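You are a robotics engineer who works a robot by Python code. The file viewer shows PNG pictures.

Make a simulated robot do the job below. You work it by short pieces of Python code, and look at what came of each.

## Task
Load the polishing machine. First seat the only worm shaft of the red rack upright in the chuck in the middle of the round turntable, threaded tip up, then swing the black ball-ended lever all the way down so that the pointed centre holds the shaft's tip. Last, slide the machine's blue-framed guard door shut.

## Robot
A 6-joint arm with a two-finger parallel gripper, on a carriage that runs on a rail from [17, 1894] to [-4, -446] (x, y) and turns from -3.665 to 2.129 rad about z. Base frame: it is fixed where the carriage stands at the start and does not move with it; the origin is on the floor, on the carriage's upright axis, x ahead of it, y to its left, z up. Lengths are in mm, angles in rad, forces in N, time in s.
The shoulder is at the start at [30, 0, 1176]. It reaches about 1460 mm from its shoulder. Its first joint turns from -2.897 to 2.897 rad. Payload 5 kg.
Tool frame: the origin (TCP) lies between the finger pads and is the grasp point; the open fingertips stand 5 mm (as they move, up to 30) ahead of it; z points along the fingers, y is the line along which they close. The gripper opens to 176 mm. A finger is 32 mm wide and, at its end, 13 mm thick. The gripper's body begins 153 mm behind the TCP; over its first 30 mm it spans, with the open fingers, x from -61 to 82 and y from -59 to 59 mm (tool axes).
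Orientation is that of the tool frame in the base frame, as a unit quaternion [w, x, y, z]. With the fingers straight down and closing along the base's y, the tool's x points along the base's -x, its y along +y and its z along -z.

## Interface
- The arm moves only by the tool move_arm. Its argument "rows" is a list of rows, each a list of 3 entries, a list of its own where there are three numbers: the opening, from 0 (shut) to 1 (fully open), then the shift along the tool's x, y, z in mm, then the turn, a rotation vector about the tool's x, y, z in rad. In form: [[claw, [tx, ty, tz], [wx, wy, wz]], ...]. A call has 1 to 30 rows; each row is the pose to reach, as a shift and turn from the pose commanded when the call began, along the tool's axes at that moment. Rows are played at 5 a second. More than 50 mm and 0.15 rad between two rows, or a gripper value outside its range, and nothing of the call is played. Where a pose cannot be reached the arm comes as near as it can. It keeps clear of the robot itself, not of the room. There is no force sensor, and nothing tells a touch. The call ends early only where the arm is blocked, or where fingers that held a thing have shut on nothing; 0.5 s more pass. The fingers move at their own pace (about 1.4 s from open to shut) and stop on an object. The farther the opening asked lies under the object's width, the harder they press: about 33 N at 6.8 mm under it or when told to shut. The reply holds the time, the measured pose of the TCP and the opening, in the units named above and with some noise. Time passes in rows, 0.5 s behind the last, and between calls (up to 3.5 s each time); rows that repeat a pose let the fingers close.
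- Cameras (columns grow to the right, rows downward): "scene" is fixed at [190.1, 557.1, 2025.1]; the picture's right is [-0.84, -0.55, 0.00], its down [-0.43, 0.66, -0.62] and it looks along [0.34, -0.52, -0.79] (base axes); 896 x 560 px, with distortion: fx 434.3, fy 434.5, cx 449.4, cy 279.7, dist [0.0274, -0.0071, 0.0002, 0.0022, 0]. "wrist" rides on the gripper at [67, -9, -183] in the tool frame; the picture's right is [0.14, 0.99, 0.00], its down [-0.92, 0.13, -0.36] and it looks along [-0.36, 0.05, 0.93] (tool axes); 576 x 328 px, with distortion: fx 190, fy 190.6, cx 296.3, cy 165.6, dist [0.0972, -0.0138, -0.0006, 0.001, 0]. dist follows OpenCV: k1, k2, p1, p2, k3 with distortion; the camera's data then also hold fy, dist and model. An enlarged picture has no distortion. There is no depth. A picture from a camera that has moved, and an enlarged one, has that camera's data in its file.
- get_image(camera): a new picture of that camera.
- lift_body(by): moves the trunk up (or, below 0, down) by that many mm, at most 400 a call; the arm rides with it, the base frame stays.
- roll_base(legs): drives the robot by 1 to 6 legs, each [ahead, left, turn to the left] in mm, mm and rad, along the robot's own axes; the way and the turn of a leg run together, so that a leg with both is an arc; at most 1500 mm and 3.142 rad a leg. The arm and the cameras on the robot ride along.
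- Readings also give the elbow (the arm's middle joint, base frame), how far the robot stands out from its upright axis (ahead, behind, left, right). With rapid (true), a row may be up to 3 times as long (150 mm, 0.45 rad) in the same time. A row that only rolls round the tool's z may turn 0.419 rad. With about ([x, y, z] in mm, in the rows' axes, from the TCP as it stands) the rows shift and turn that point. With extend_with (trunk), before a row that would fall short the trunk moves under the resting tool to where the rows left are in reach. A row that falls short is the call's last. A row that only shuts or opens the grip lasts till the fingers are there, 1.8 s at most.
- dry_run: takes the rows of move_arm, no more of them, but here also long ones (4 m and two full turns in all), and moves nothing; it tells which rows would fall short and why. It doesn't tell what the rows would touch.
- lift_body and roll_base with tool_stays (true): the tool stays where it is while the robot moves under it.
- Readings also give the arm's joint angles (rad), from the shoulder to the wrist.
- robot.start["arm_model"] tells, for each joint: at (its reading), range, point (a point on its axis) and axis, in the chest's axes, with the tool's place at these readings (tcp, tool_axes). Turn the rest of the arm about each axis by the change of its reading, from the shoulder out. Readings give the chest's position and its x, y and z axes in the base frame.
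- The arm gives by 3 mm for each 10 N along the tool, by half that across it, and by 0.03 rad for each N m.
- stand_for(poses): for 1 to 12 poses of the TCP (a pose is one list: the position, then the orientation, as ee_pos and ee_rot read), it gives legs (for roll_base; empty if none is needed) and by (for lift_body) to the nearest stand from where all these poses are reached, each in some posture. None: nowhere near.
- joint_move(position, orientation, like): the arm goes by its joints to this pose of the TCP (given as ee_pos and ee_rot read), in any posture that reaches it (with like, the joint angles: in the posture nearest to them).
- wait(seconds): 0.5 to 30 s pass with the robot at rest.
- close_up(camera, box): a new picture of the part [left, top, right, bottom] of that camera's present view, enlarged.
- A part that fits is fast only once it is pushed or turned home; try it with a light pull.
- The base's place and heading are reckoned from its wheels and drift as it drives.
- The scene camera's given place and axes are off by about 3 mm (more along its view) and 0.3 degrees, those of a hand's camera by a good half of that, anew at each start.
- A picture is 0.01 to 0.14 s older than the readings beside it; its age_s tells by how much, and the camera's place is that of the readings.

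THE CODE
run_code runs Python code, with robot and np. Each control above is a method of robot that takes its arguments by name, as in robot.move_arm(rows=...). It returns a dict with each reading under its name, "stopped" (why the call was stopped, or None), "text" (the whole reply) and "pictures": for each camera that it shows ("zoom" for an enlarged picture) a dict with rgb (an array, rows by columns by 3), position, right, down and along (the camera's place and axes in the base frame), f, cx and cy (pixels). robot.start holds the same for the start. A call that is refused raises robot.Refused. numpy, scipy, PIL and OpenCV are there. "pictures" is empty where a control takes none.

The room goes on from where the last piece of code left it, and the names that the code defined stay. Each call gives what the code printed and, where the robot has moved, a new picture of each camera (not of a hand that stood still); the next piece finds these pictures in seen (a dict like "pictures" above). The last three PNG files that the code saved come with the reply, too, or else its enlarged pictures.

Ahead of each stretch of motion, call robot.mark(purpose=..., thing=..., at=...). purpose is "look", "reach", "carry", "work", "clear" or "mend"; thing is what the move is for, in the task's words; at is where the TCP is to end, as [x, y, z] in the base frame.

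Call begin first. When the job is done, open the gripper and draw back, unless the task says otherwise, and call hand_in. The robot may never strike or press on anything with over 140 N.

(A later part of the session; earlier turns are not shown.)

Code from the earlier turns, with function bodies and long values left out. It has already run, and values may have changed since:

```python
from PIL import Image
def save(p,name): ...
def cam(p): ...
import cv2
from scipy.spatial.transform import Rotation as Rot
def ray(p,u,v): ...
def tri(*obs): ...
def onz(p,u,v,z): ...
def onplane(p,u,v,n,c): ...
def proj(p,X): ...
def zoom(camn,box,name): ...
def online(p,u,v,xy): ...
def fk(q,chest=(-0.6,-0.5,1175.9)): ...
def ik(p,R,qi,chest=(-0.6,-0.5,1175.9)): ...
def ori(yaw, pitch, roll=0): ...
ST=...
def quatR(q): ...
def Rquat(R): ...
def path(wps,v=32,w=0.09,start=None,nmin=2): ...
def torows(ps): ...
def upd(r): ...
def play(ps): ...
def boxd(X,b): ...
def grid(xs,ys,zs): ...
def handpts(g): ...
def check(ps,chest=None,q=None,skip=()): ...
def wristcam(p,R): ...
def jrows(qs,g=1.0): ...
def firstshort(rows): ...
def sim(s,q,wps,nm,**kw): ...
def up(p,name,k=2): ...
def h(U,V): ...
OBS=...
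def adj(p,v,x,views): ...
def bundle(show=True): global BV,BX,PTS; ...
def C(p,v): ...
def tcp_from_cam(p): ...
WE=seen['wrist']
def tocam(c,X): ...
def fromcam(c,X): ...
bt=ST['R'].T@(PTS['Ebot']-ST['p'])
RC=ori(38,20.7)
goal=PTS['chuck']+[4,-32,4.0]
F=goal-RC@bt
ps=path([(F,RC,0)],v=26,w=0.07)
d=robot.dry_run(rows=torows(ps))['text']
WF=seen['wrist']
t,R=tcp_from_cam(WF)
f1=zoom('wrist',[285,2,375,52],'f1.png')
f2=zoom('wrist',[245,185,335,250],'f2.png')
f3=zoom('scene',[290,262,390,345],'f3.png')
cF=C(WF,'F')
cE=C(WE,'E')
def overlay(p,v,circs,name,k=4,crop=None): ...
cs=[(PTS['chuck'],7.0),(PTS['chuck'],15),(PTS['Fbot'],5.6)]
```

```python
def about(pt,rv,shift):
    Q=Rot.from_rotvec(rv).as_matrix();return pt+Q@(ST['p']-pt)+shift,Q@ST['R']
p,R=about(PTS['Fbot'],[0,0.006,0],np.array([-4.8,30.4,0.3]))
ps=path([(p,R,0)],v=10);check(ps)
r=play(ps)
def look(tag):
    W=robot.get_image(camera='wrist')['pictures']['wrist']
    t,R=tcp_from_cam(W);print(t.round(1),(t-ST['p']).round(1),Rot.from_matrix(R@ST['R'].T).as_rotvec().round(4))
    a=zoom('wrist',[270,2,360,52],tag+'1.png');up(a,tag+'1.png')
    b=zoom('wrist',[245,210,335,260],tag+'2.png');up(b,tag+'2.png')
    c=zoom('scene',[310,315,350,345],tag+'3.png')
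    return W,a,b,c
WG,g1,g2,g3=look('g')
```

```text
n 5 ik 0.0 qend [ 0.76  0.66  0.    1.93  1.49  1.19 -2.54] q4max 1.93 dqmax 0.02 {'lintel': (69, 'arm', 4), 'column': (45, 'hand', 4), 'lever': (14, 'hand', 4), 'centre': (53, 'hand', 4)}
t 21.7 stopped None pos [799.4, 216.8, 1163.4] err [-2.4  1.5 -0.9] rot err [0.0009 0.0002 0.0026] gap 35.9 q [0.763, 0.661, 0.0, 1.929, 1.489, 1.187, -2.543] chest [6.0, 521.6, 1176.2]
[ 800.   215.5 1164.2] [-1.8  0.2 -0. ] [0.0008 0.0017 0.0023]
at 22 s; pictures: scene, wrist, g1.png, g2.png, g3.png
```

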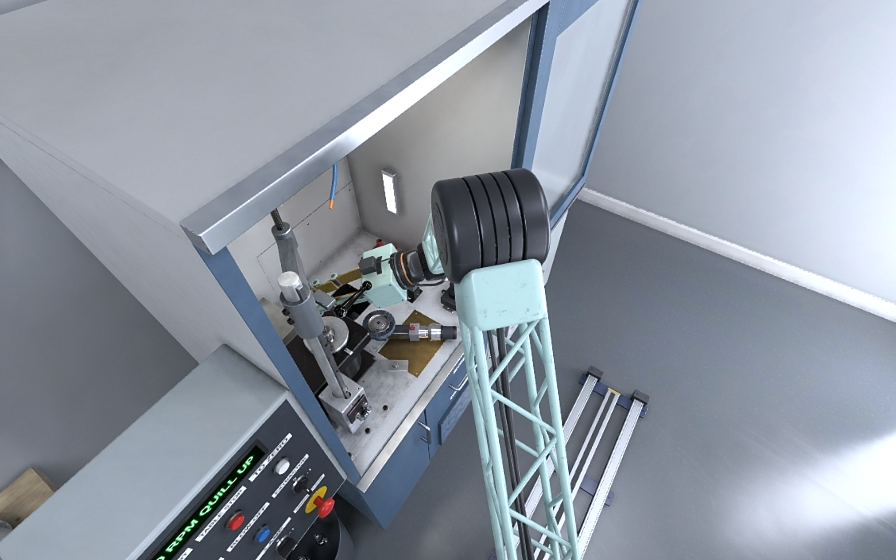

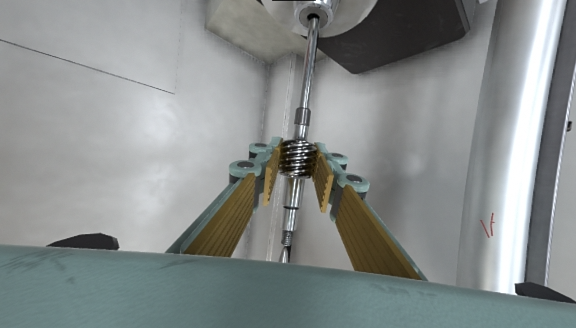

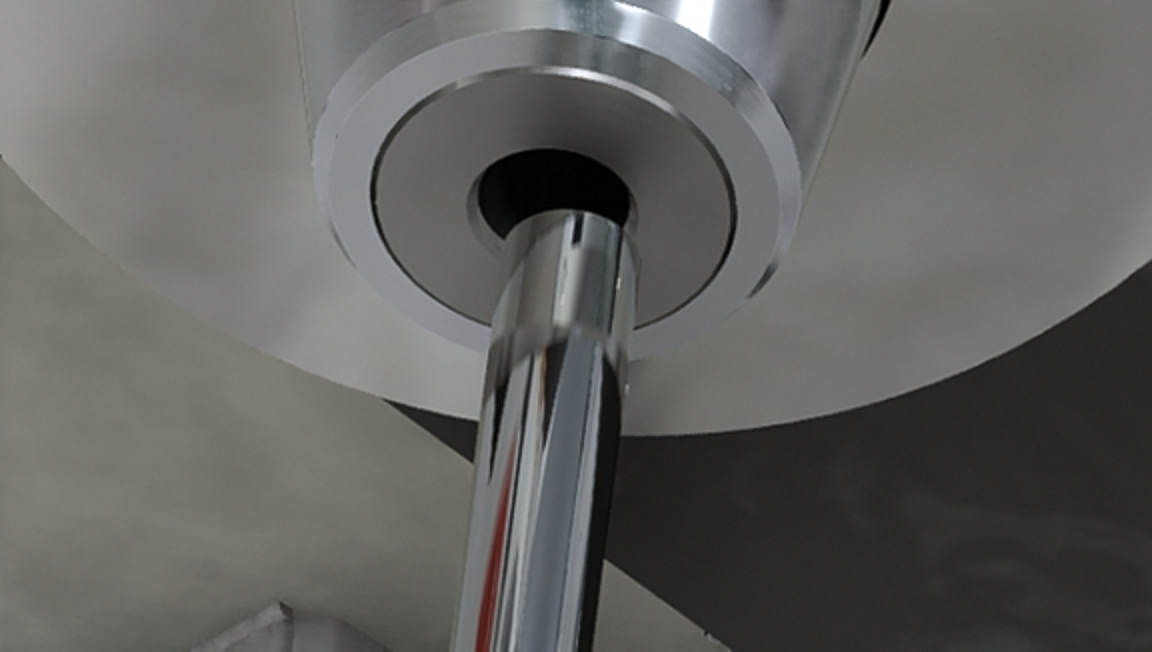

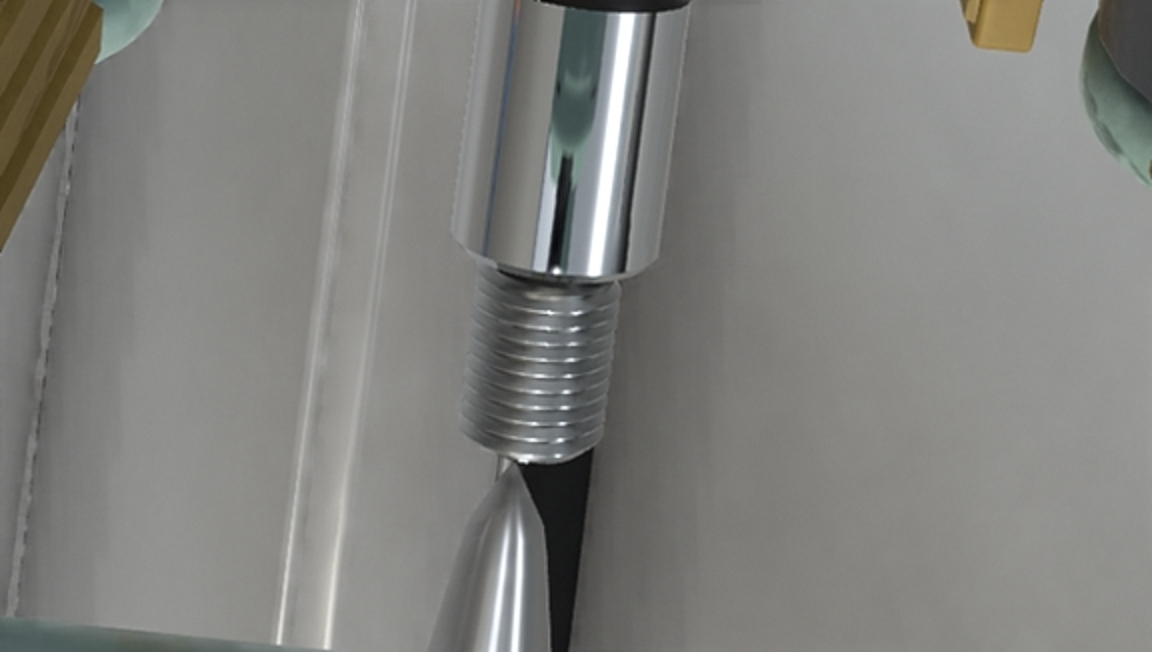

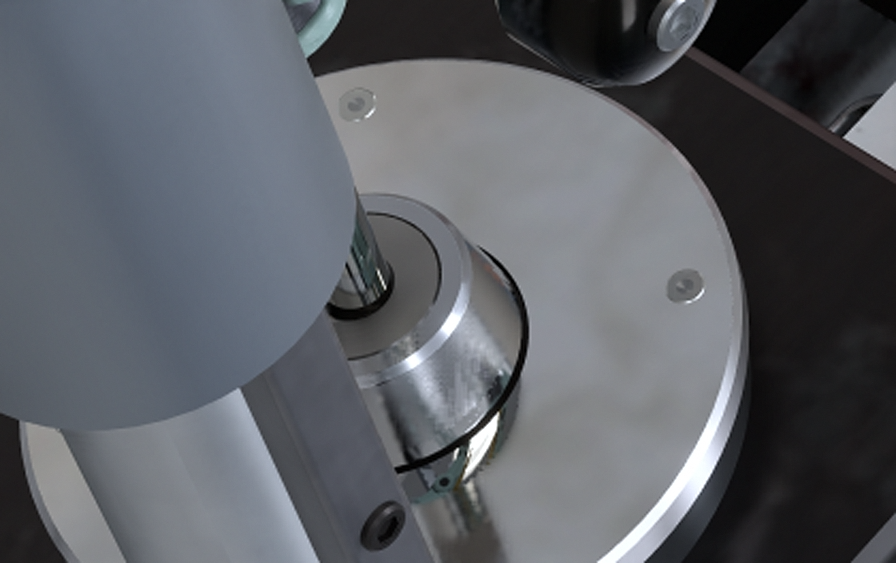

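```python
OBS['chuck']+= [('G',g1,*h(553,208))]
OBS['ctip'].append(('G',g2,*h(516,461)))
bundle(False)
cG=C(WG,'G');cF=C(WF,'F')
BOTc=tocam(cF,PTS['Fbot']);TIPc=tocam(cF,PTS['Ftip'])
bG=fromcam(cG,BOTc);tG=fromcam(cG,TIPc)
print('bot->chuck',PTS['chuck']-bG,'direct',onz(C(g1,'G'),*h(553,208),PTS['chuck'][2])-bG,'tip->ctip',PTS['ctip']-tG,'axis',tG-bG)
cs=[(PTS['chuck'],6.8),(PTS['chuck'],14.4),(bG,5.5)]
overlay(g1,'G',cs,'o1.png',3,(120,0,480,220));overlay(g3,'S',cs,'o2.png',4,(250,170,500,400))
```

```text
rms 0.5 max 3.4 scene [ 1.1919 -0.8198  5.8764  0.0003  0.0054 -0.0003] wrist [ 0.0213  1.7332 -0.8143  0.0005 -0.0004 -0.0003] odo [ 1.2165  1.1374 -0.0004]
bot->chuck [ 1.18918438 -1.2780435  -3.81792881] direct [ 1.24979437 -1.3010376  -3.80468208] tip->ctip [2.6801701  1.10672324 3.02817898] axis [ -0.37677375  -0.91250332 222.89939921]
at 22 s; pictures: o1.png, o2.png
```

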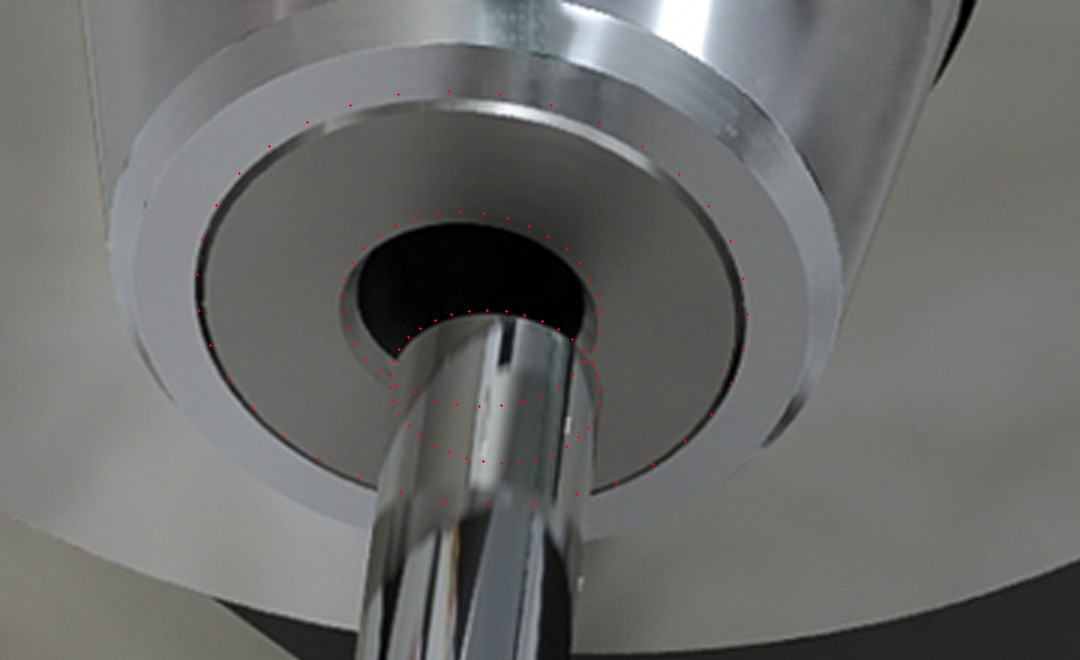

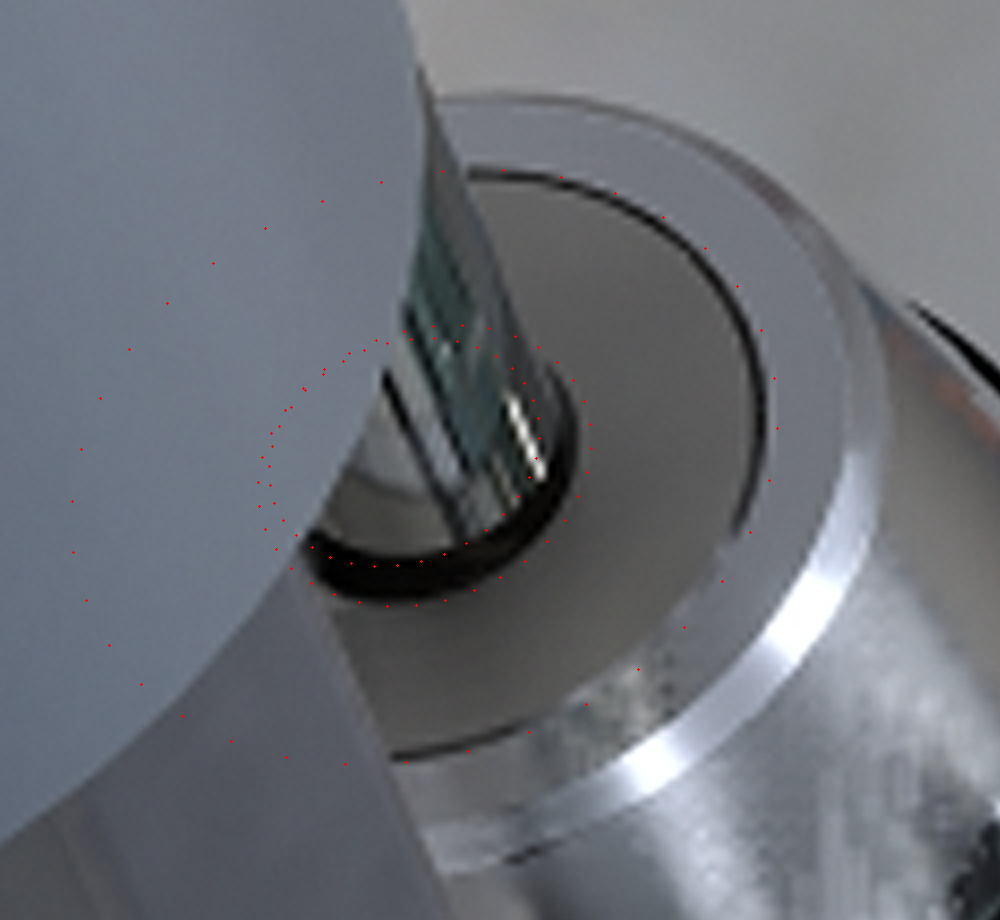

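```python
p,R=about(bG,[-0.003,0.002,0],np.array([1.4,-1.0,-2.5]))
r=play(path([(p,R,0)],v=10))
WH,h1_,h2_,h3_=look('h')
cH=C(WH,'H');bH=fromcam(cH,BOTc);tH=fromcam(cH,TIPc);print('bot->chuck',PTS['chuck']-bH,'axis',tH-bH)
```

```text
t 22.6 stopped None pos [802.8, 215.2, 1160.5] err [-0.7  0.4 -1.3] rot err [ 0.0039 -0.0018  0.0026] gap 35.9 q [0.763, 0.67, 0.0, 1.92, 1.489, 1.189, -2.545] chest [6.0, 521.6, 1176.2]
[ 801.7  214.7 1161. ] [-1.8 -0.  -0.8] [ 0.0042 -0.0009  0.0037]
bot->chuck [-0.98063695 -0.1351183  -0.65007827] axis [ -0.53923566  -1.04717286 222.90174278]
at 23 s; pictures: scene, wrist, h1.png, h2.png, h3.png
```

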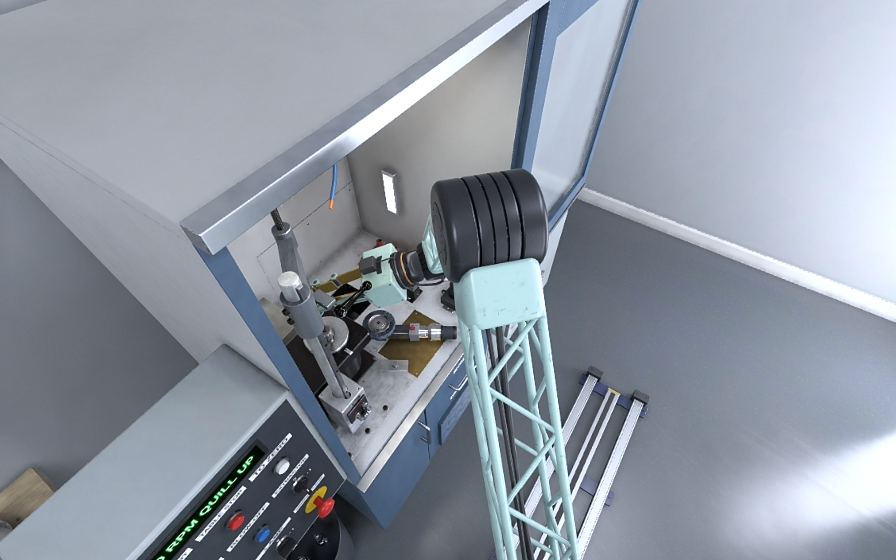

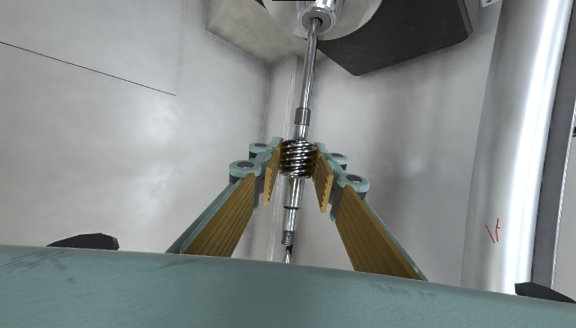

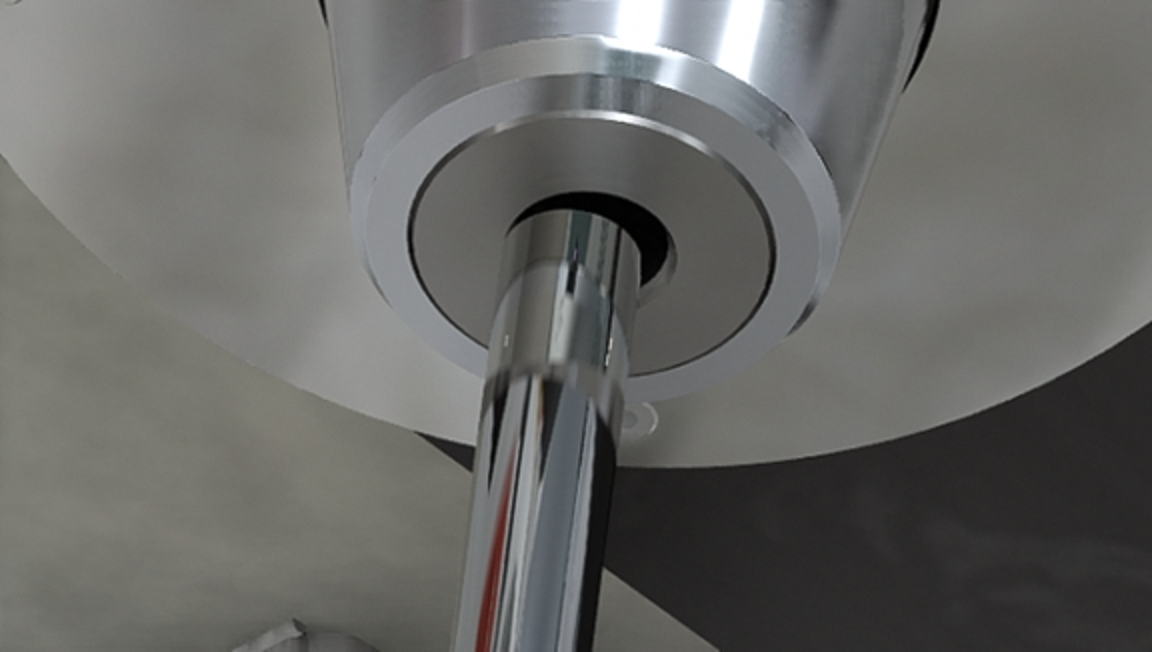

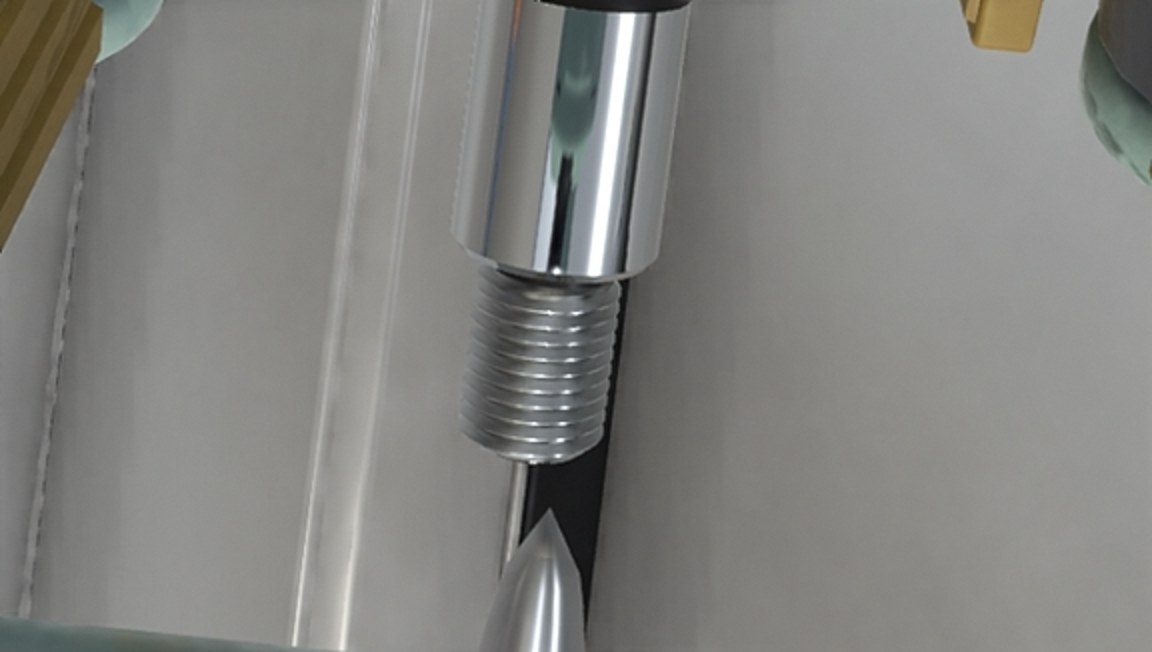

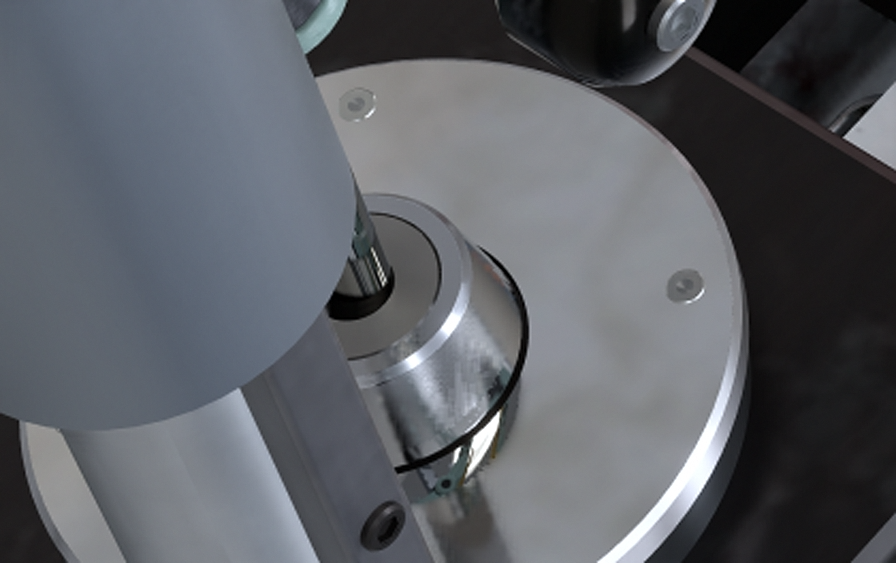

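```python
def big(p,crop,k):
    im=np.asarray(p['rgb']).astype(np.uint8)[crop[1]:crop[3],crop[0]:crop[2]]
    im=(255*(im/255.)**0.6).astype(np.uint8)
    return cv2.resize(im,None,fx=k,fy=k,interpolation=cv2.INTER_CUBIC)
def circ_on(im,c,X,rad,crop,k,col=(255,0,0)):
    for a in np.linspace(0,2*np.pi,36,endpoint=False):
        Y=tocam(c,X+rad*np.array([np.cos(a),np.sin(a),0]));u=(c['cx']+c['f']*Y[0]/Y[2]-crop[0]+.5)*k-.5;w=(c['cy']+c['f']*Y[1]/Y[2]-crop[1]+.5)*k-.5
        cv2.circle(im,(int(round(u)),int(round(w))),1,col,-1)
crop=(310,235,410,335);ims=[]
cS=C(h3_,'S');ch_=onz(cS,354.5,284,PTS['chuck'][2])
for dz in (0.3,1.0,2.0):
    o,d=ray(C(h1_,'H'),*h(592,252));X=o+d*((bH[2]-dz-o[2])/d[2]);off=X-bH;print(dz,off.round(2))
    im=big(h3_,crop,5);circ_on(im,cS,ch_,6.8,crop,5,(0,255,0));circ_on(im,cS,ch_-off,5.5,crop,5);ims.append(im)
row1=np.hstack(ims);ims=[]
for dz in (3,3.8,4.6):
    o,d=ray(C(g1,'G'),*h(553,210));X=o+d*((bG[2]-dz-o[2])/d[2]);off=X-bG;print('G',dz,off.round(2))
    im=big(g3,crop,5);circ_on(im,cS,ch_,6.8,crop,5,(0,255,0));circ_on(im,cS,ch_-off,5.5,crop,5);ims.append(im)
Image.fromarray(np.vstack([row1,np.hstack(ims)])).save('o1.png')
```

```text
0.3 [-1.56  0.88 -0.3 ]
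1.0 [-0.84  1.52 -1.  ]
2.0 [ 0.2   2.44 -2.  ]
G 3 [ 0.51 -1.86 -3.  ]
G 3.8 [ 1.33 -1.15 -3.8 ]
G 4.6 [ 2.16 -0.45 -4.6 ]
at 23 s; pictures: o1.png
```

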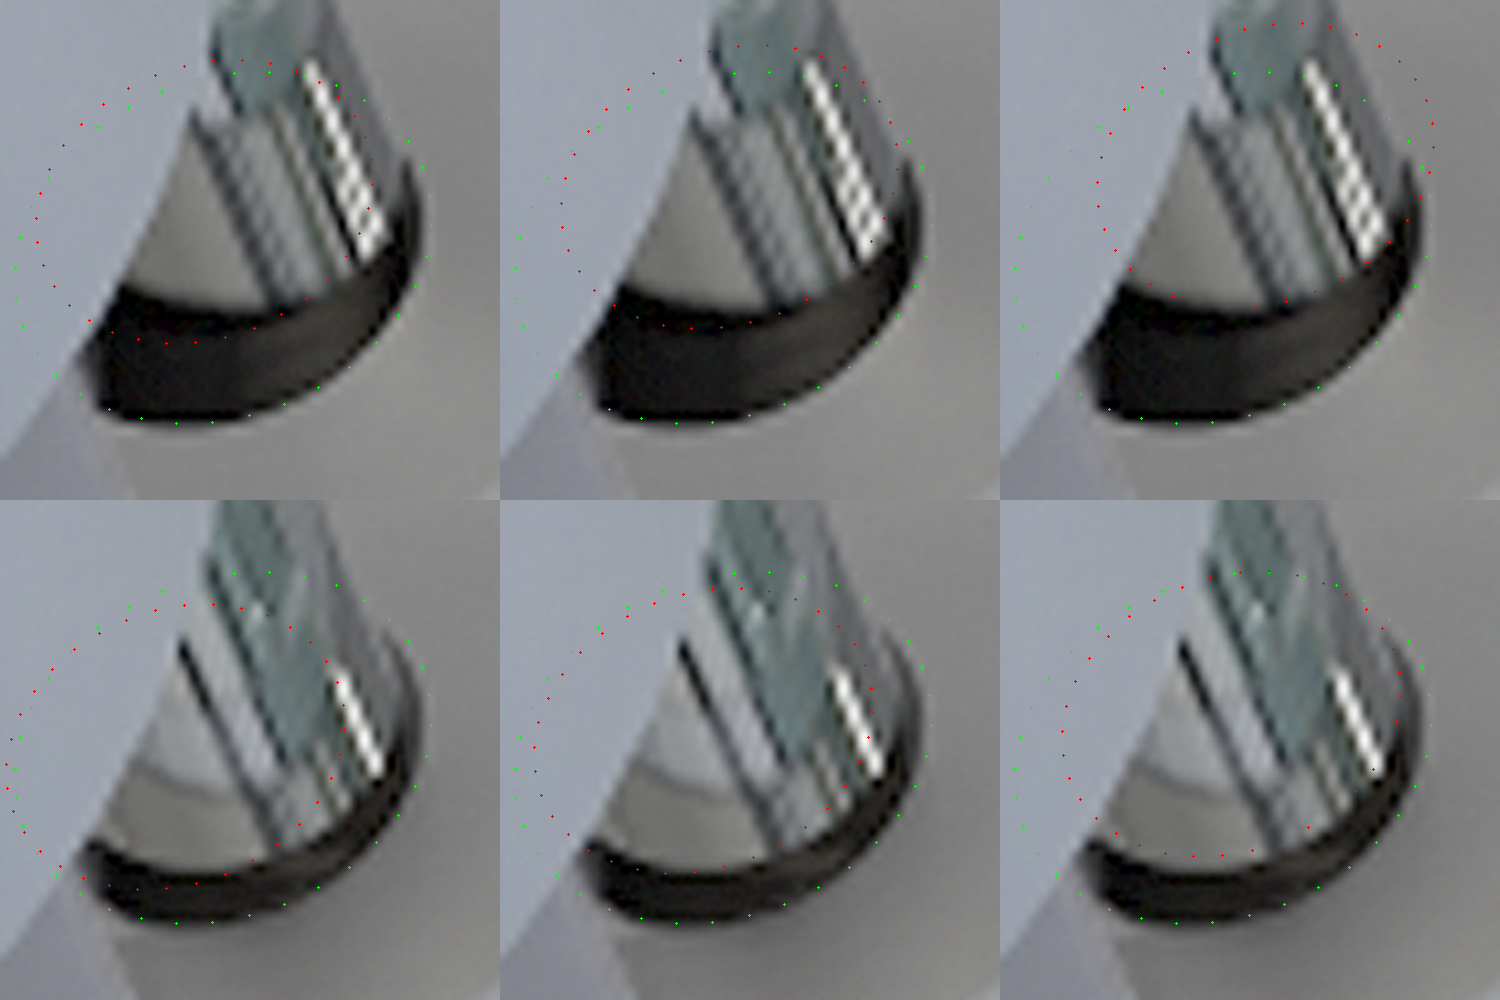

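```python
r=play([(ST['p']+[-0.6,1.35,-0.5],ST['R'],0)])
WI,i1,i2,i3=look('i')
cI=C(WI,'I');bI=fromcam(cI,BOTc);tI=fromcam(cI,TIPc);print('bot->chuck',PTS['chuck']-bI,'axis',tI-bI)
```

```text
t 23.3 stopped None pos [801.4, 217.3, 1160.0] err [-1.5  1.2 -1.3] rot err [0.     0.0045 0.0016] gap 35.9 q [0.761, 0.667, 0.0, 1.925, 1.487, 1.182, -2.543] chest [6.0, 521.6, 1176.2]
[ 801.8  216.1 1160.9] [-1.1 -0.1 -0.4] [-0.0001  0.0045  0.0033]
bot->chuck [-0.27675817 -0.87636366 -0.50305337] axis [  0.66596973  -0.06847397 222.91864072]
at 23 s; pictures: scene, wrist, i1.png, i2.png, i3.png
```

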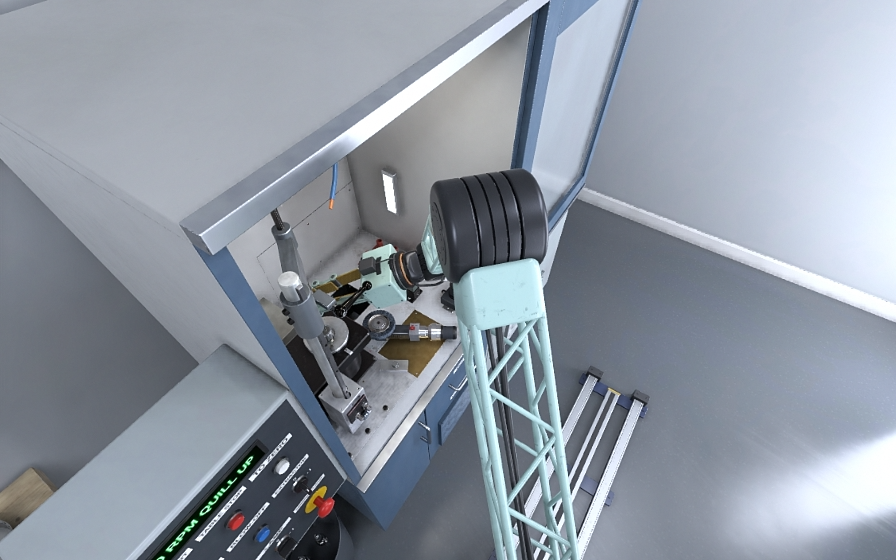

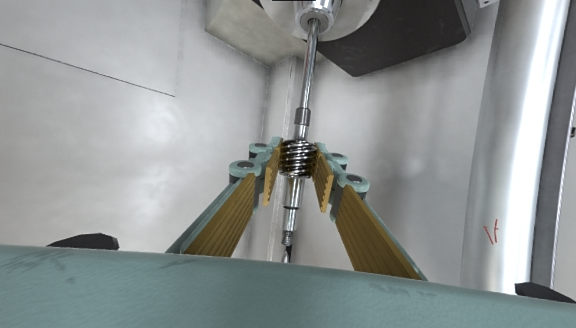

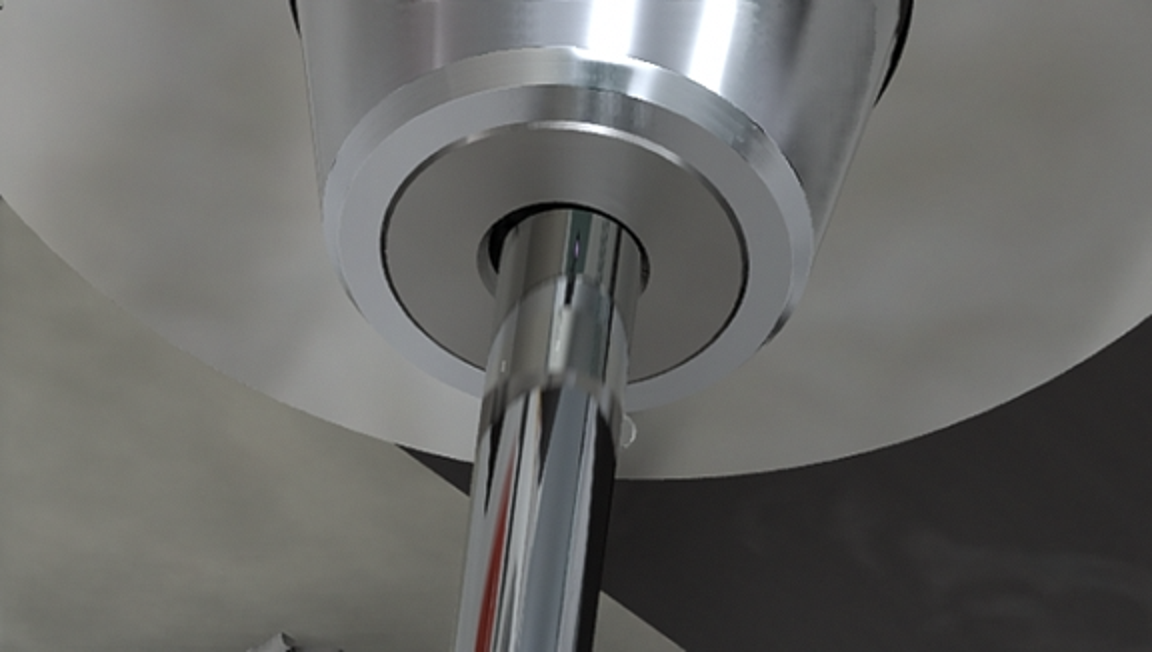

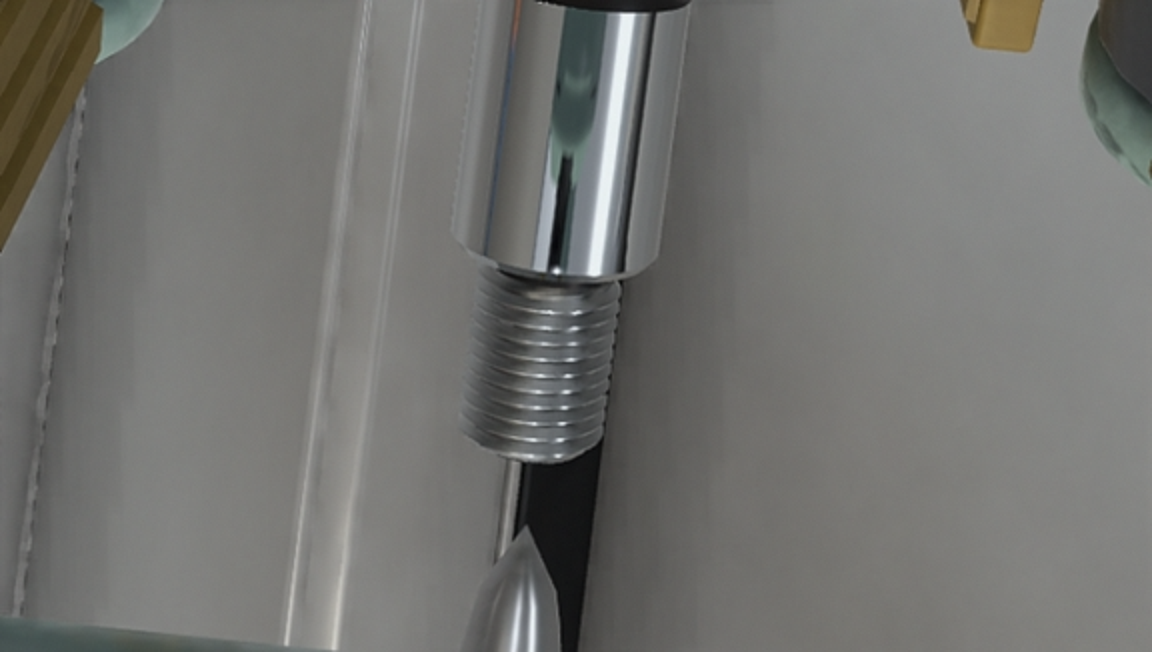

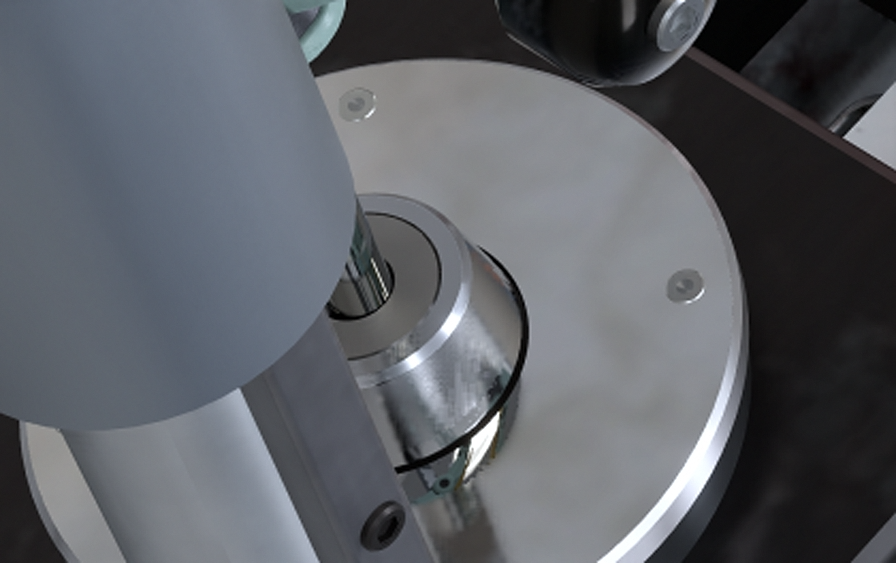

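```python
P_in=ST['p'].copy()
r=play([(P_in+[0,0,-d],ST['R'],0) for d in (1.5,4,8,13,18,20)])
WJ,j1,j2,j3=look('j')
```

```text
t 24.7 stopped None pos [802.3, 215.5, 1141.7] err [-0.6 -0.6  0.4] rot err [-0.0008  0.0054 -0.0016] gap 35.9 q [0.759, 0.691, 0.0, 1.929, 1.499, 1.178, -2.573] chest [5.8, 521.7, 1176.2]
[ 803.3  217.1 1141.1] [ 0.4  1.  -0.2] [-0.0008  0.0064  0.0025]
at 25 s; pictures: scene, wrist, j1.png, j2.png, j3.png
```

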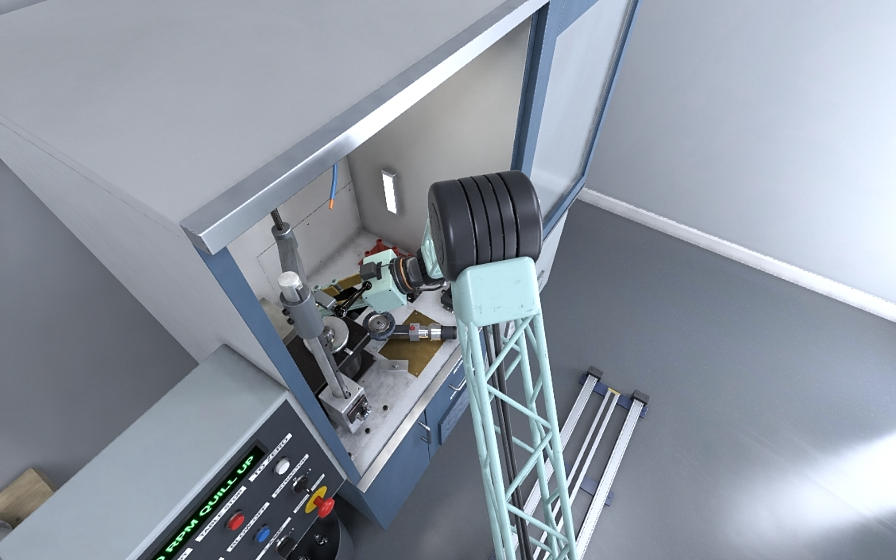

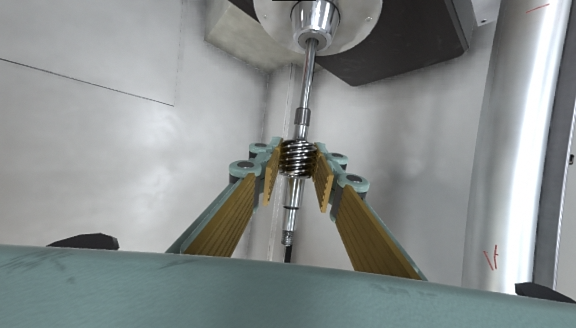

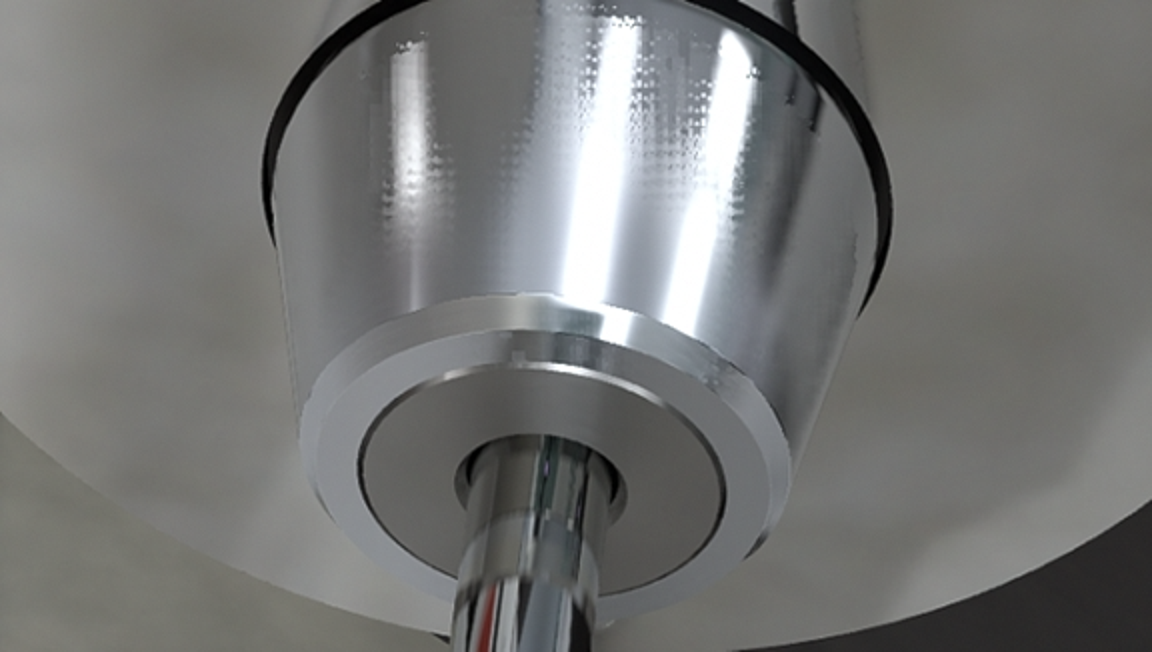

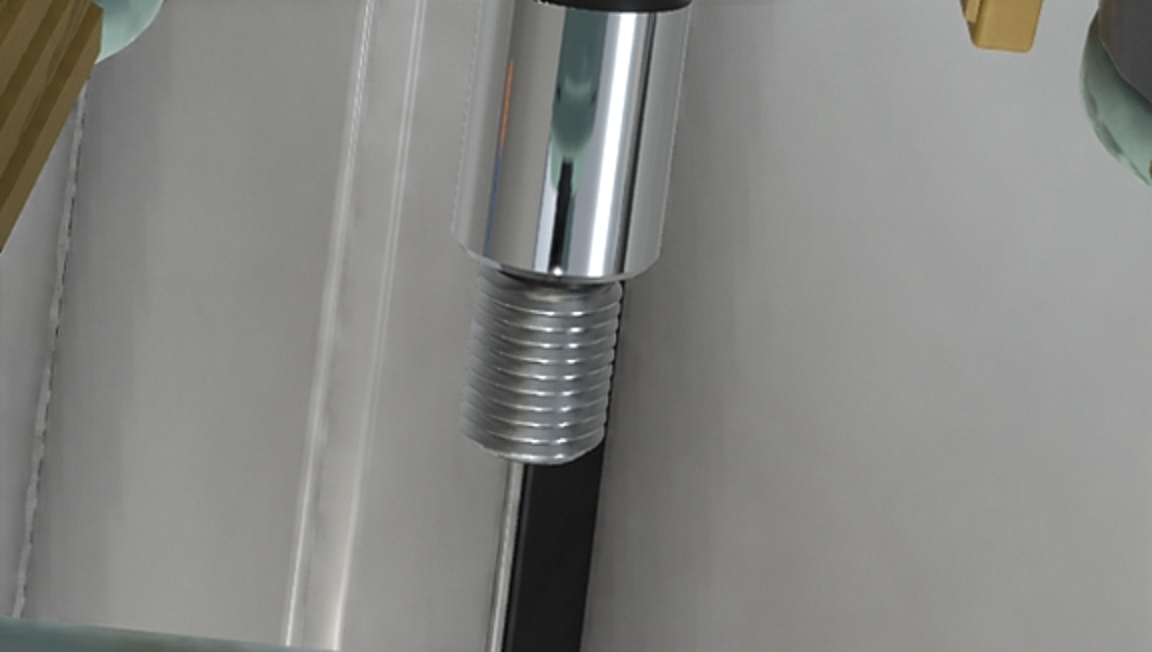

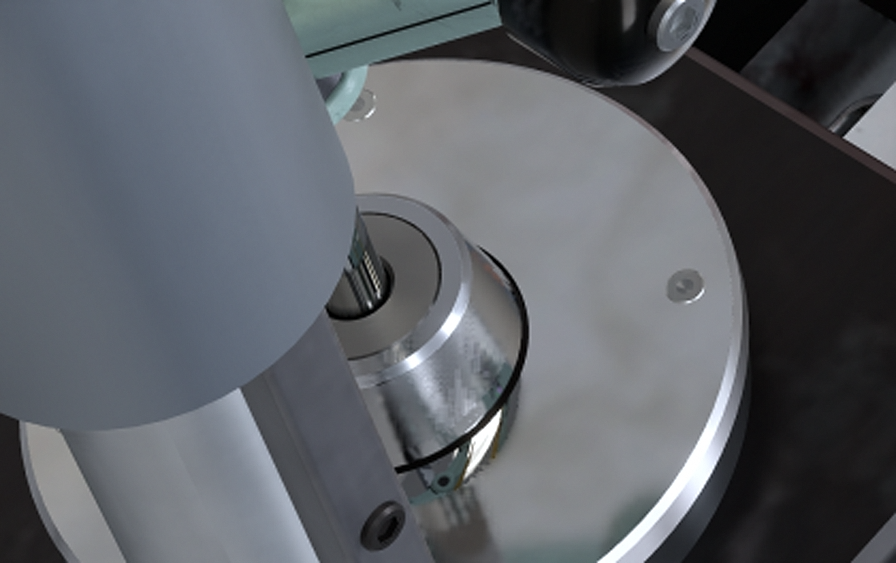

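```python
def gray(p): return cv2.cvtColor(np.asarray(p['rgb']).astype(np.uint8),cv2.COLOR_RGB2GRAY)
TT=gray(j2)[110:236,232:305]
def slip():
    b=robot.close_up(camera='wrist',box=[245,210,335,260])['pictures']['zoom']
    m=cv2.matchTemplate(gray(b),TT,cv2.TM_CCOEFF_NORMED);_,s,_,l=cv2.minMaxLoc(m)
    return (l[0]-232)*197/b['f'],(l[1]-110)*197/b['f'],s,tcp_from_cam(b)[0]
for n in range(8):
    p0=ST['p'].copy()
    r=play([(p0+[0,0,-d],ST['R'],0) for d in (3.5,7)])
    sx,sy,s,t=slip();ez=(r['ee_pos'][2]+t[2])/2-ST['p'][2]
    print('  depth cmd',round(P_in[2]-ST['p'][2],1),'ez',round(ez,1),'slip',round(sx,2),round(sy,2),round(s,2))
    if ez>1.3 or abs(sy)>0.5 or r['stopped']: break
k1=zoom('wrist',[250,30,370,130],'k1.png');up(k1,'k1.png')
```

```text
t 25.5 stopped None pos [802.4, 217.2, 1133.0] err [-0.5  1.1 -1.3] rot err [-0.0035  0.0062  0.0019] gap 35.9 q [0.757, 0.7, 0.0, 1.932, 1.506, 1.175, -2.588] chest [5.9, 521.7, 1176.2]
  depth cmd 27.0 ez -1.5 slip 0.0 0.0 0.95
t 26.4 stopped None pos [802.3, 216.8, 1130.0] err [-0.6  0.7  2.7] rot err [-0.0011 -0.0006  0.0019] gap 35.9 q [0.759, 0.707, 0.0, 1.934, 1.51, 1.18, -2.599] chest [5.6, 521.8, 1176.3]
  depth cmd 34.0 ez 2.7 slip 0.0 -0.16 0.96
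at 26 s; pictures: scene, wrist, k1.png
```

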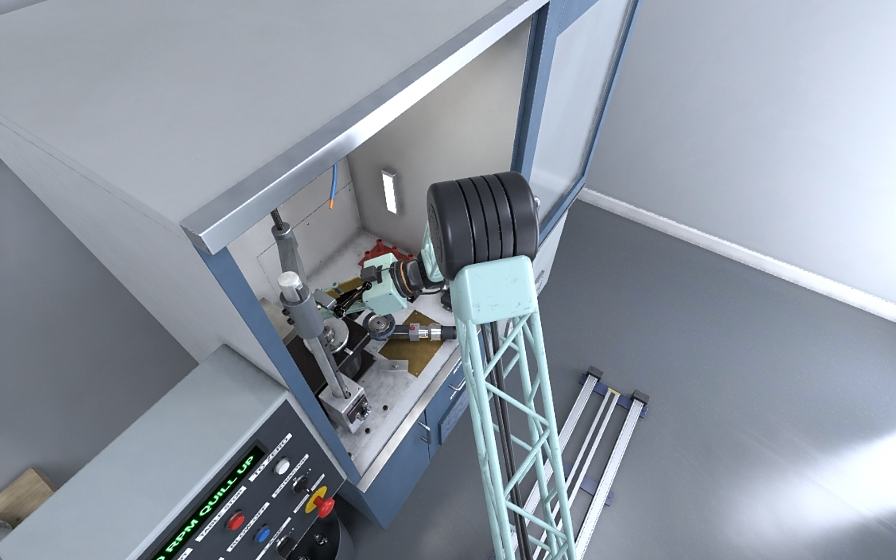

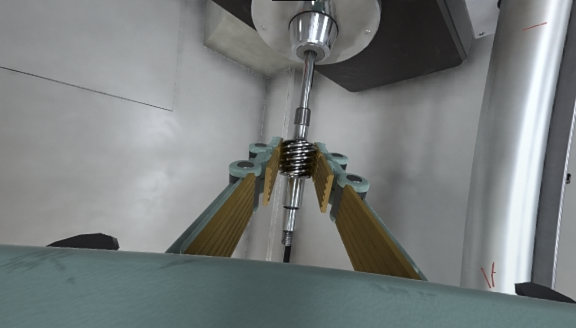

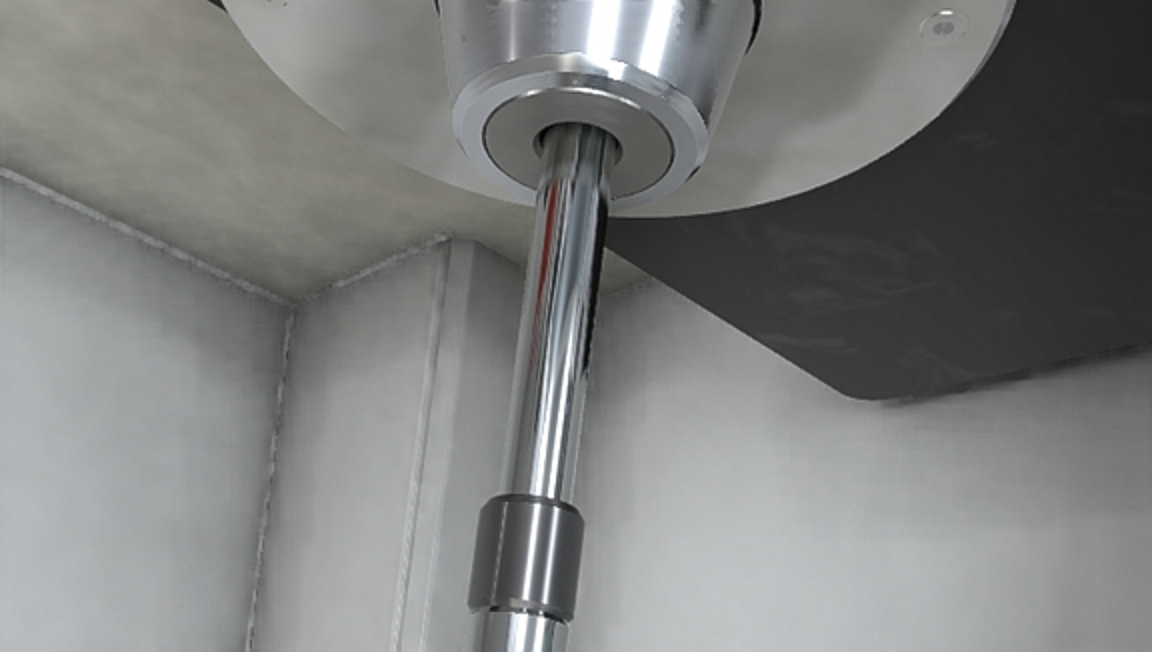

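```python
robot.mark(purpose="work",thing="worm shaft",at=(ST['p']+[0,0,-3]).tolist())
r=play([(ST['p']+[0,0,-3],ST['R'],0)])
print(slip())
k2=zoom('wrist',[250,30,370,130],'k2.png');up(k2,'k2.png')
```

```text
t 27.0 stopped None pos [801.3, 217.3, 1129.1] err [-1.6  1.2  4.8] rot err [ 0.0023 -0.007   0.0003] gap 35.9 q [0.761, 0.709, 0.0, 1.937, 1.517, 1.183, -2.608] chest [4.9, 522.4, 1175.6]
(0.0, -0.16042345276872963, 0.9642408490180969, array([ 801.1783718 ,  217.01122861, 1129.56081133]))
at 27 s; pictures: scene, wrist, k2.png
```

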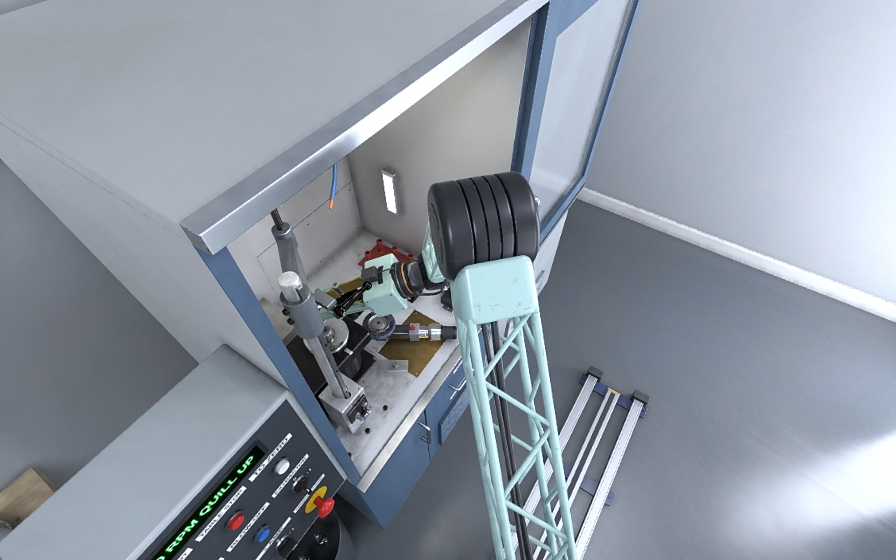

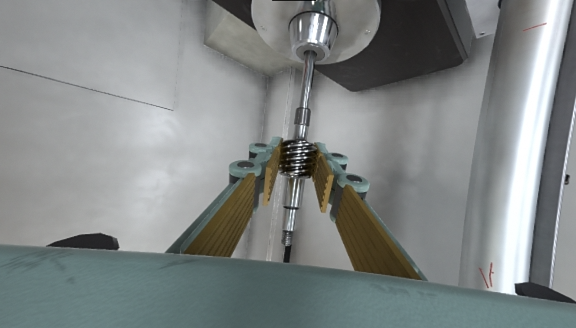

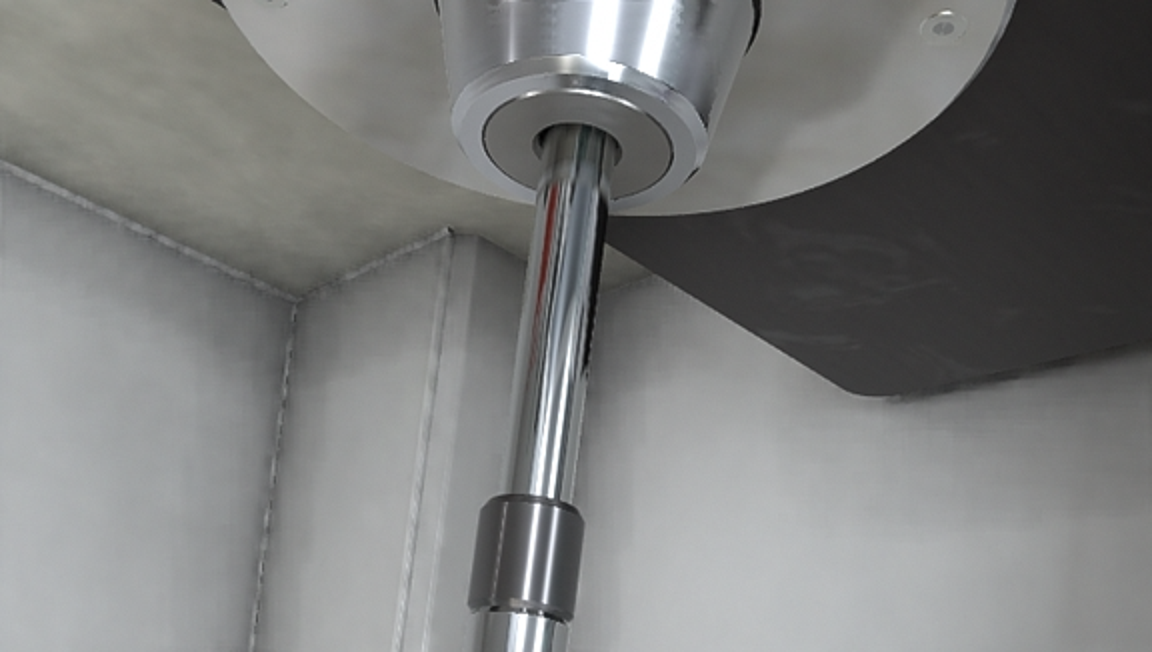

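```python
gR=60/176
p1=ST['p']+[0,0,5.5];R1=ST['R']
s=dict(p=p1,R=R1,g=gR)
back=p1-R1[:,2]*110
ps=[(p1,R1,0),(p1,R1,gR)]+path([(back,R1,gR)],start=s,v=26)
check(ps)
robot.mark(purpose="clear",thing="worm shaft",at=back.tolist())
r=play(ps)
l1=zoom('wrist',[245,170,335,225],'l1.png');up(l1,'l1.png')
l2=zoom('wrist',[230,50,370,215],'l2.png');up(l2,'l2.png')
l3=zoom('scene',[265,250,405,390],'l3.png')
```

```text
n 8 ik 0.0 qend [ 0.9   0.65  0.    1.94  1.37  1.26 -2.55] q4max 1.94 dqmax 0.03 {'column': (45, 'hand', 0), 'lever': (42, 'hand', 4)}
t 29.6 stopped None pos [720.8, 155.3, 1169.1] err [-1.3  2.4 -0.4] rot err [-0.0021  0.0021  0.0017] gap 60.5 q [0.902, 0.648, 0.0, 1.944, 1.374, 1.253, -2.557] chest [4.8, 522.4, 1176.3]
at 30 s; pictures: scene, wrist, l1.png, l2.png, l3.png
```

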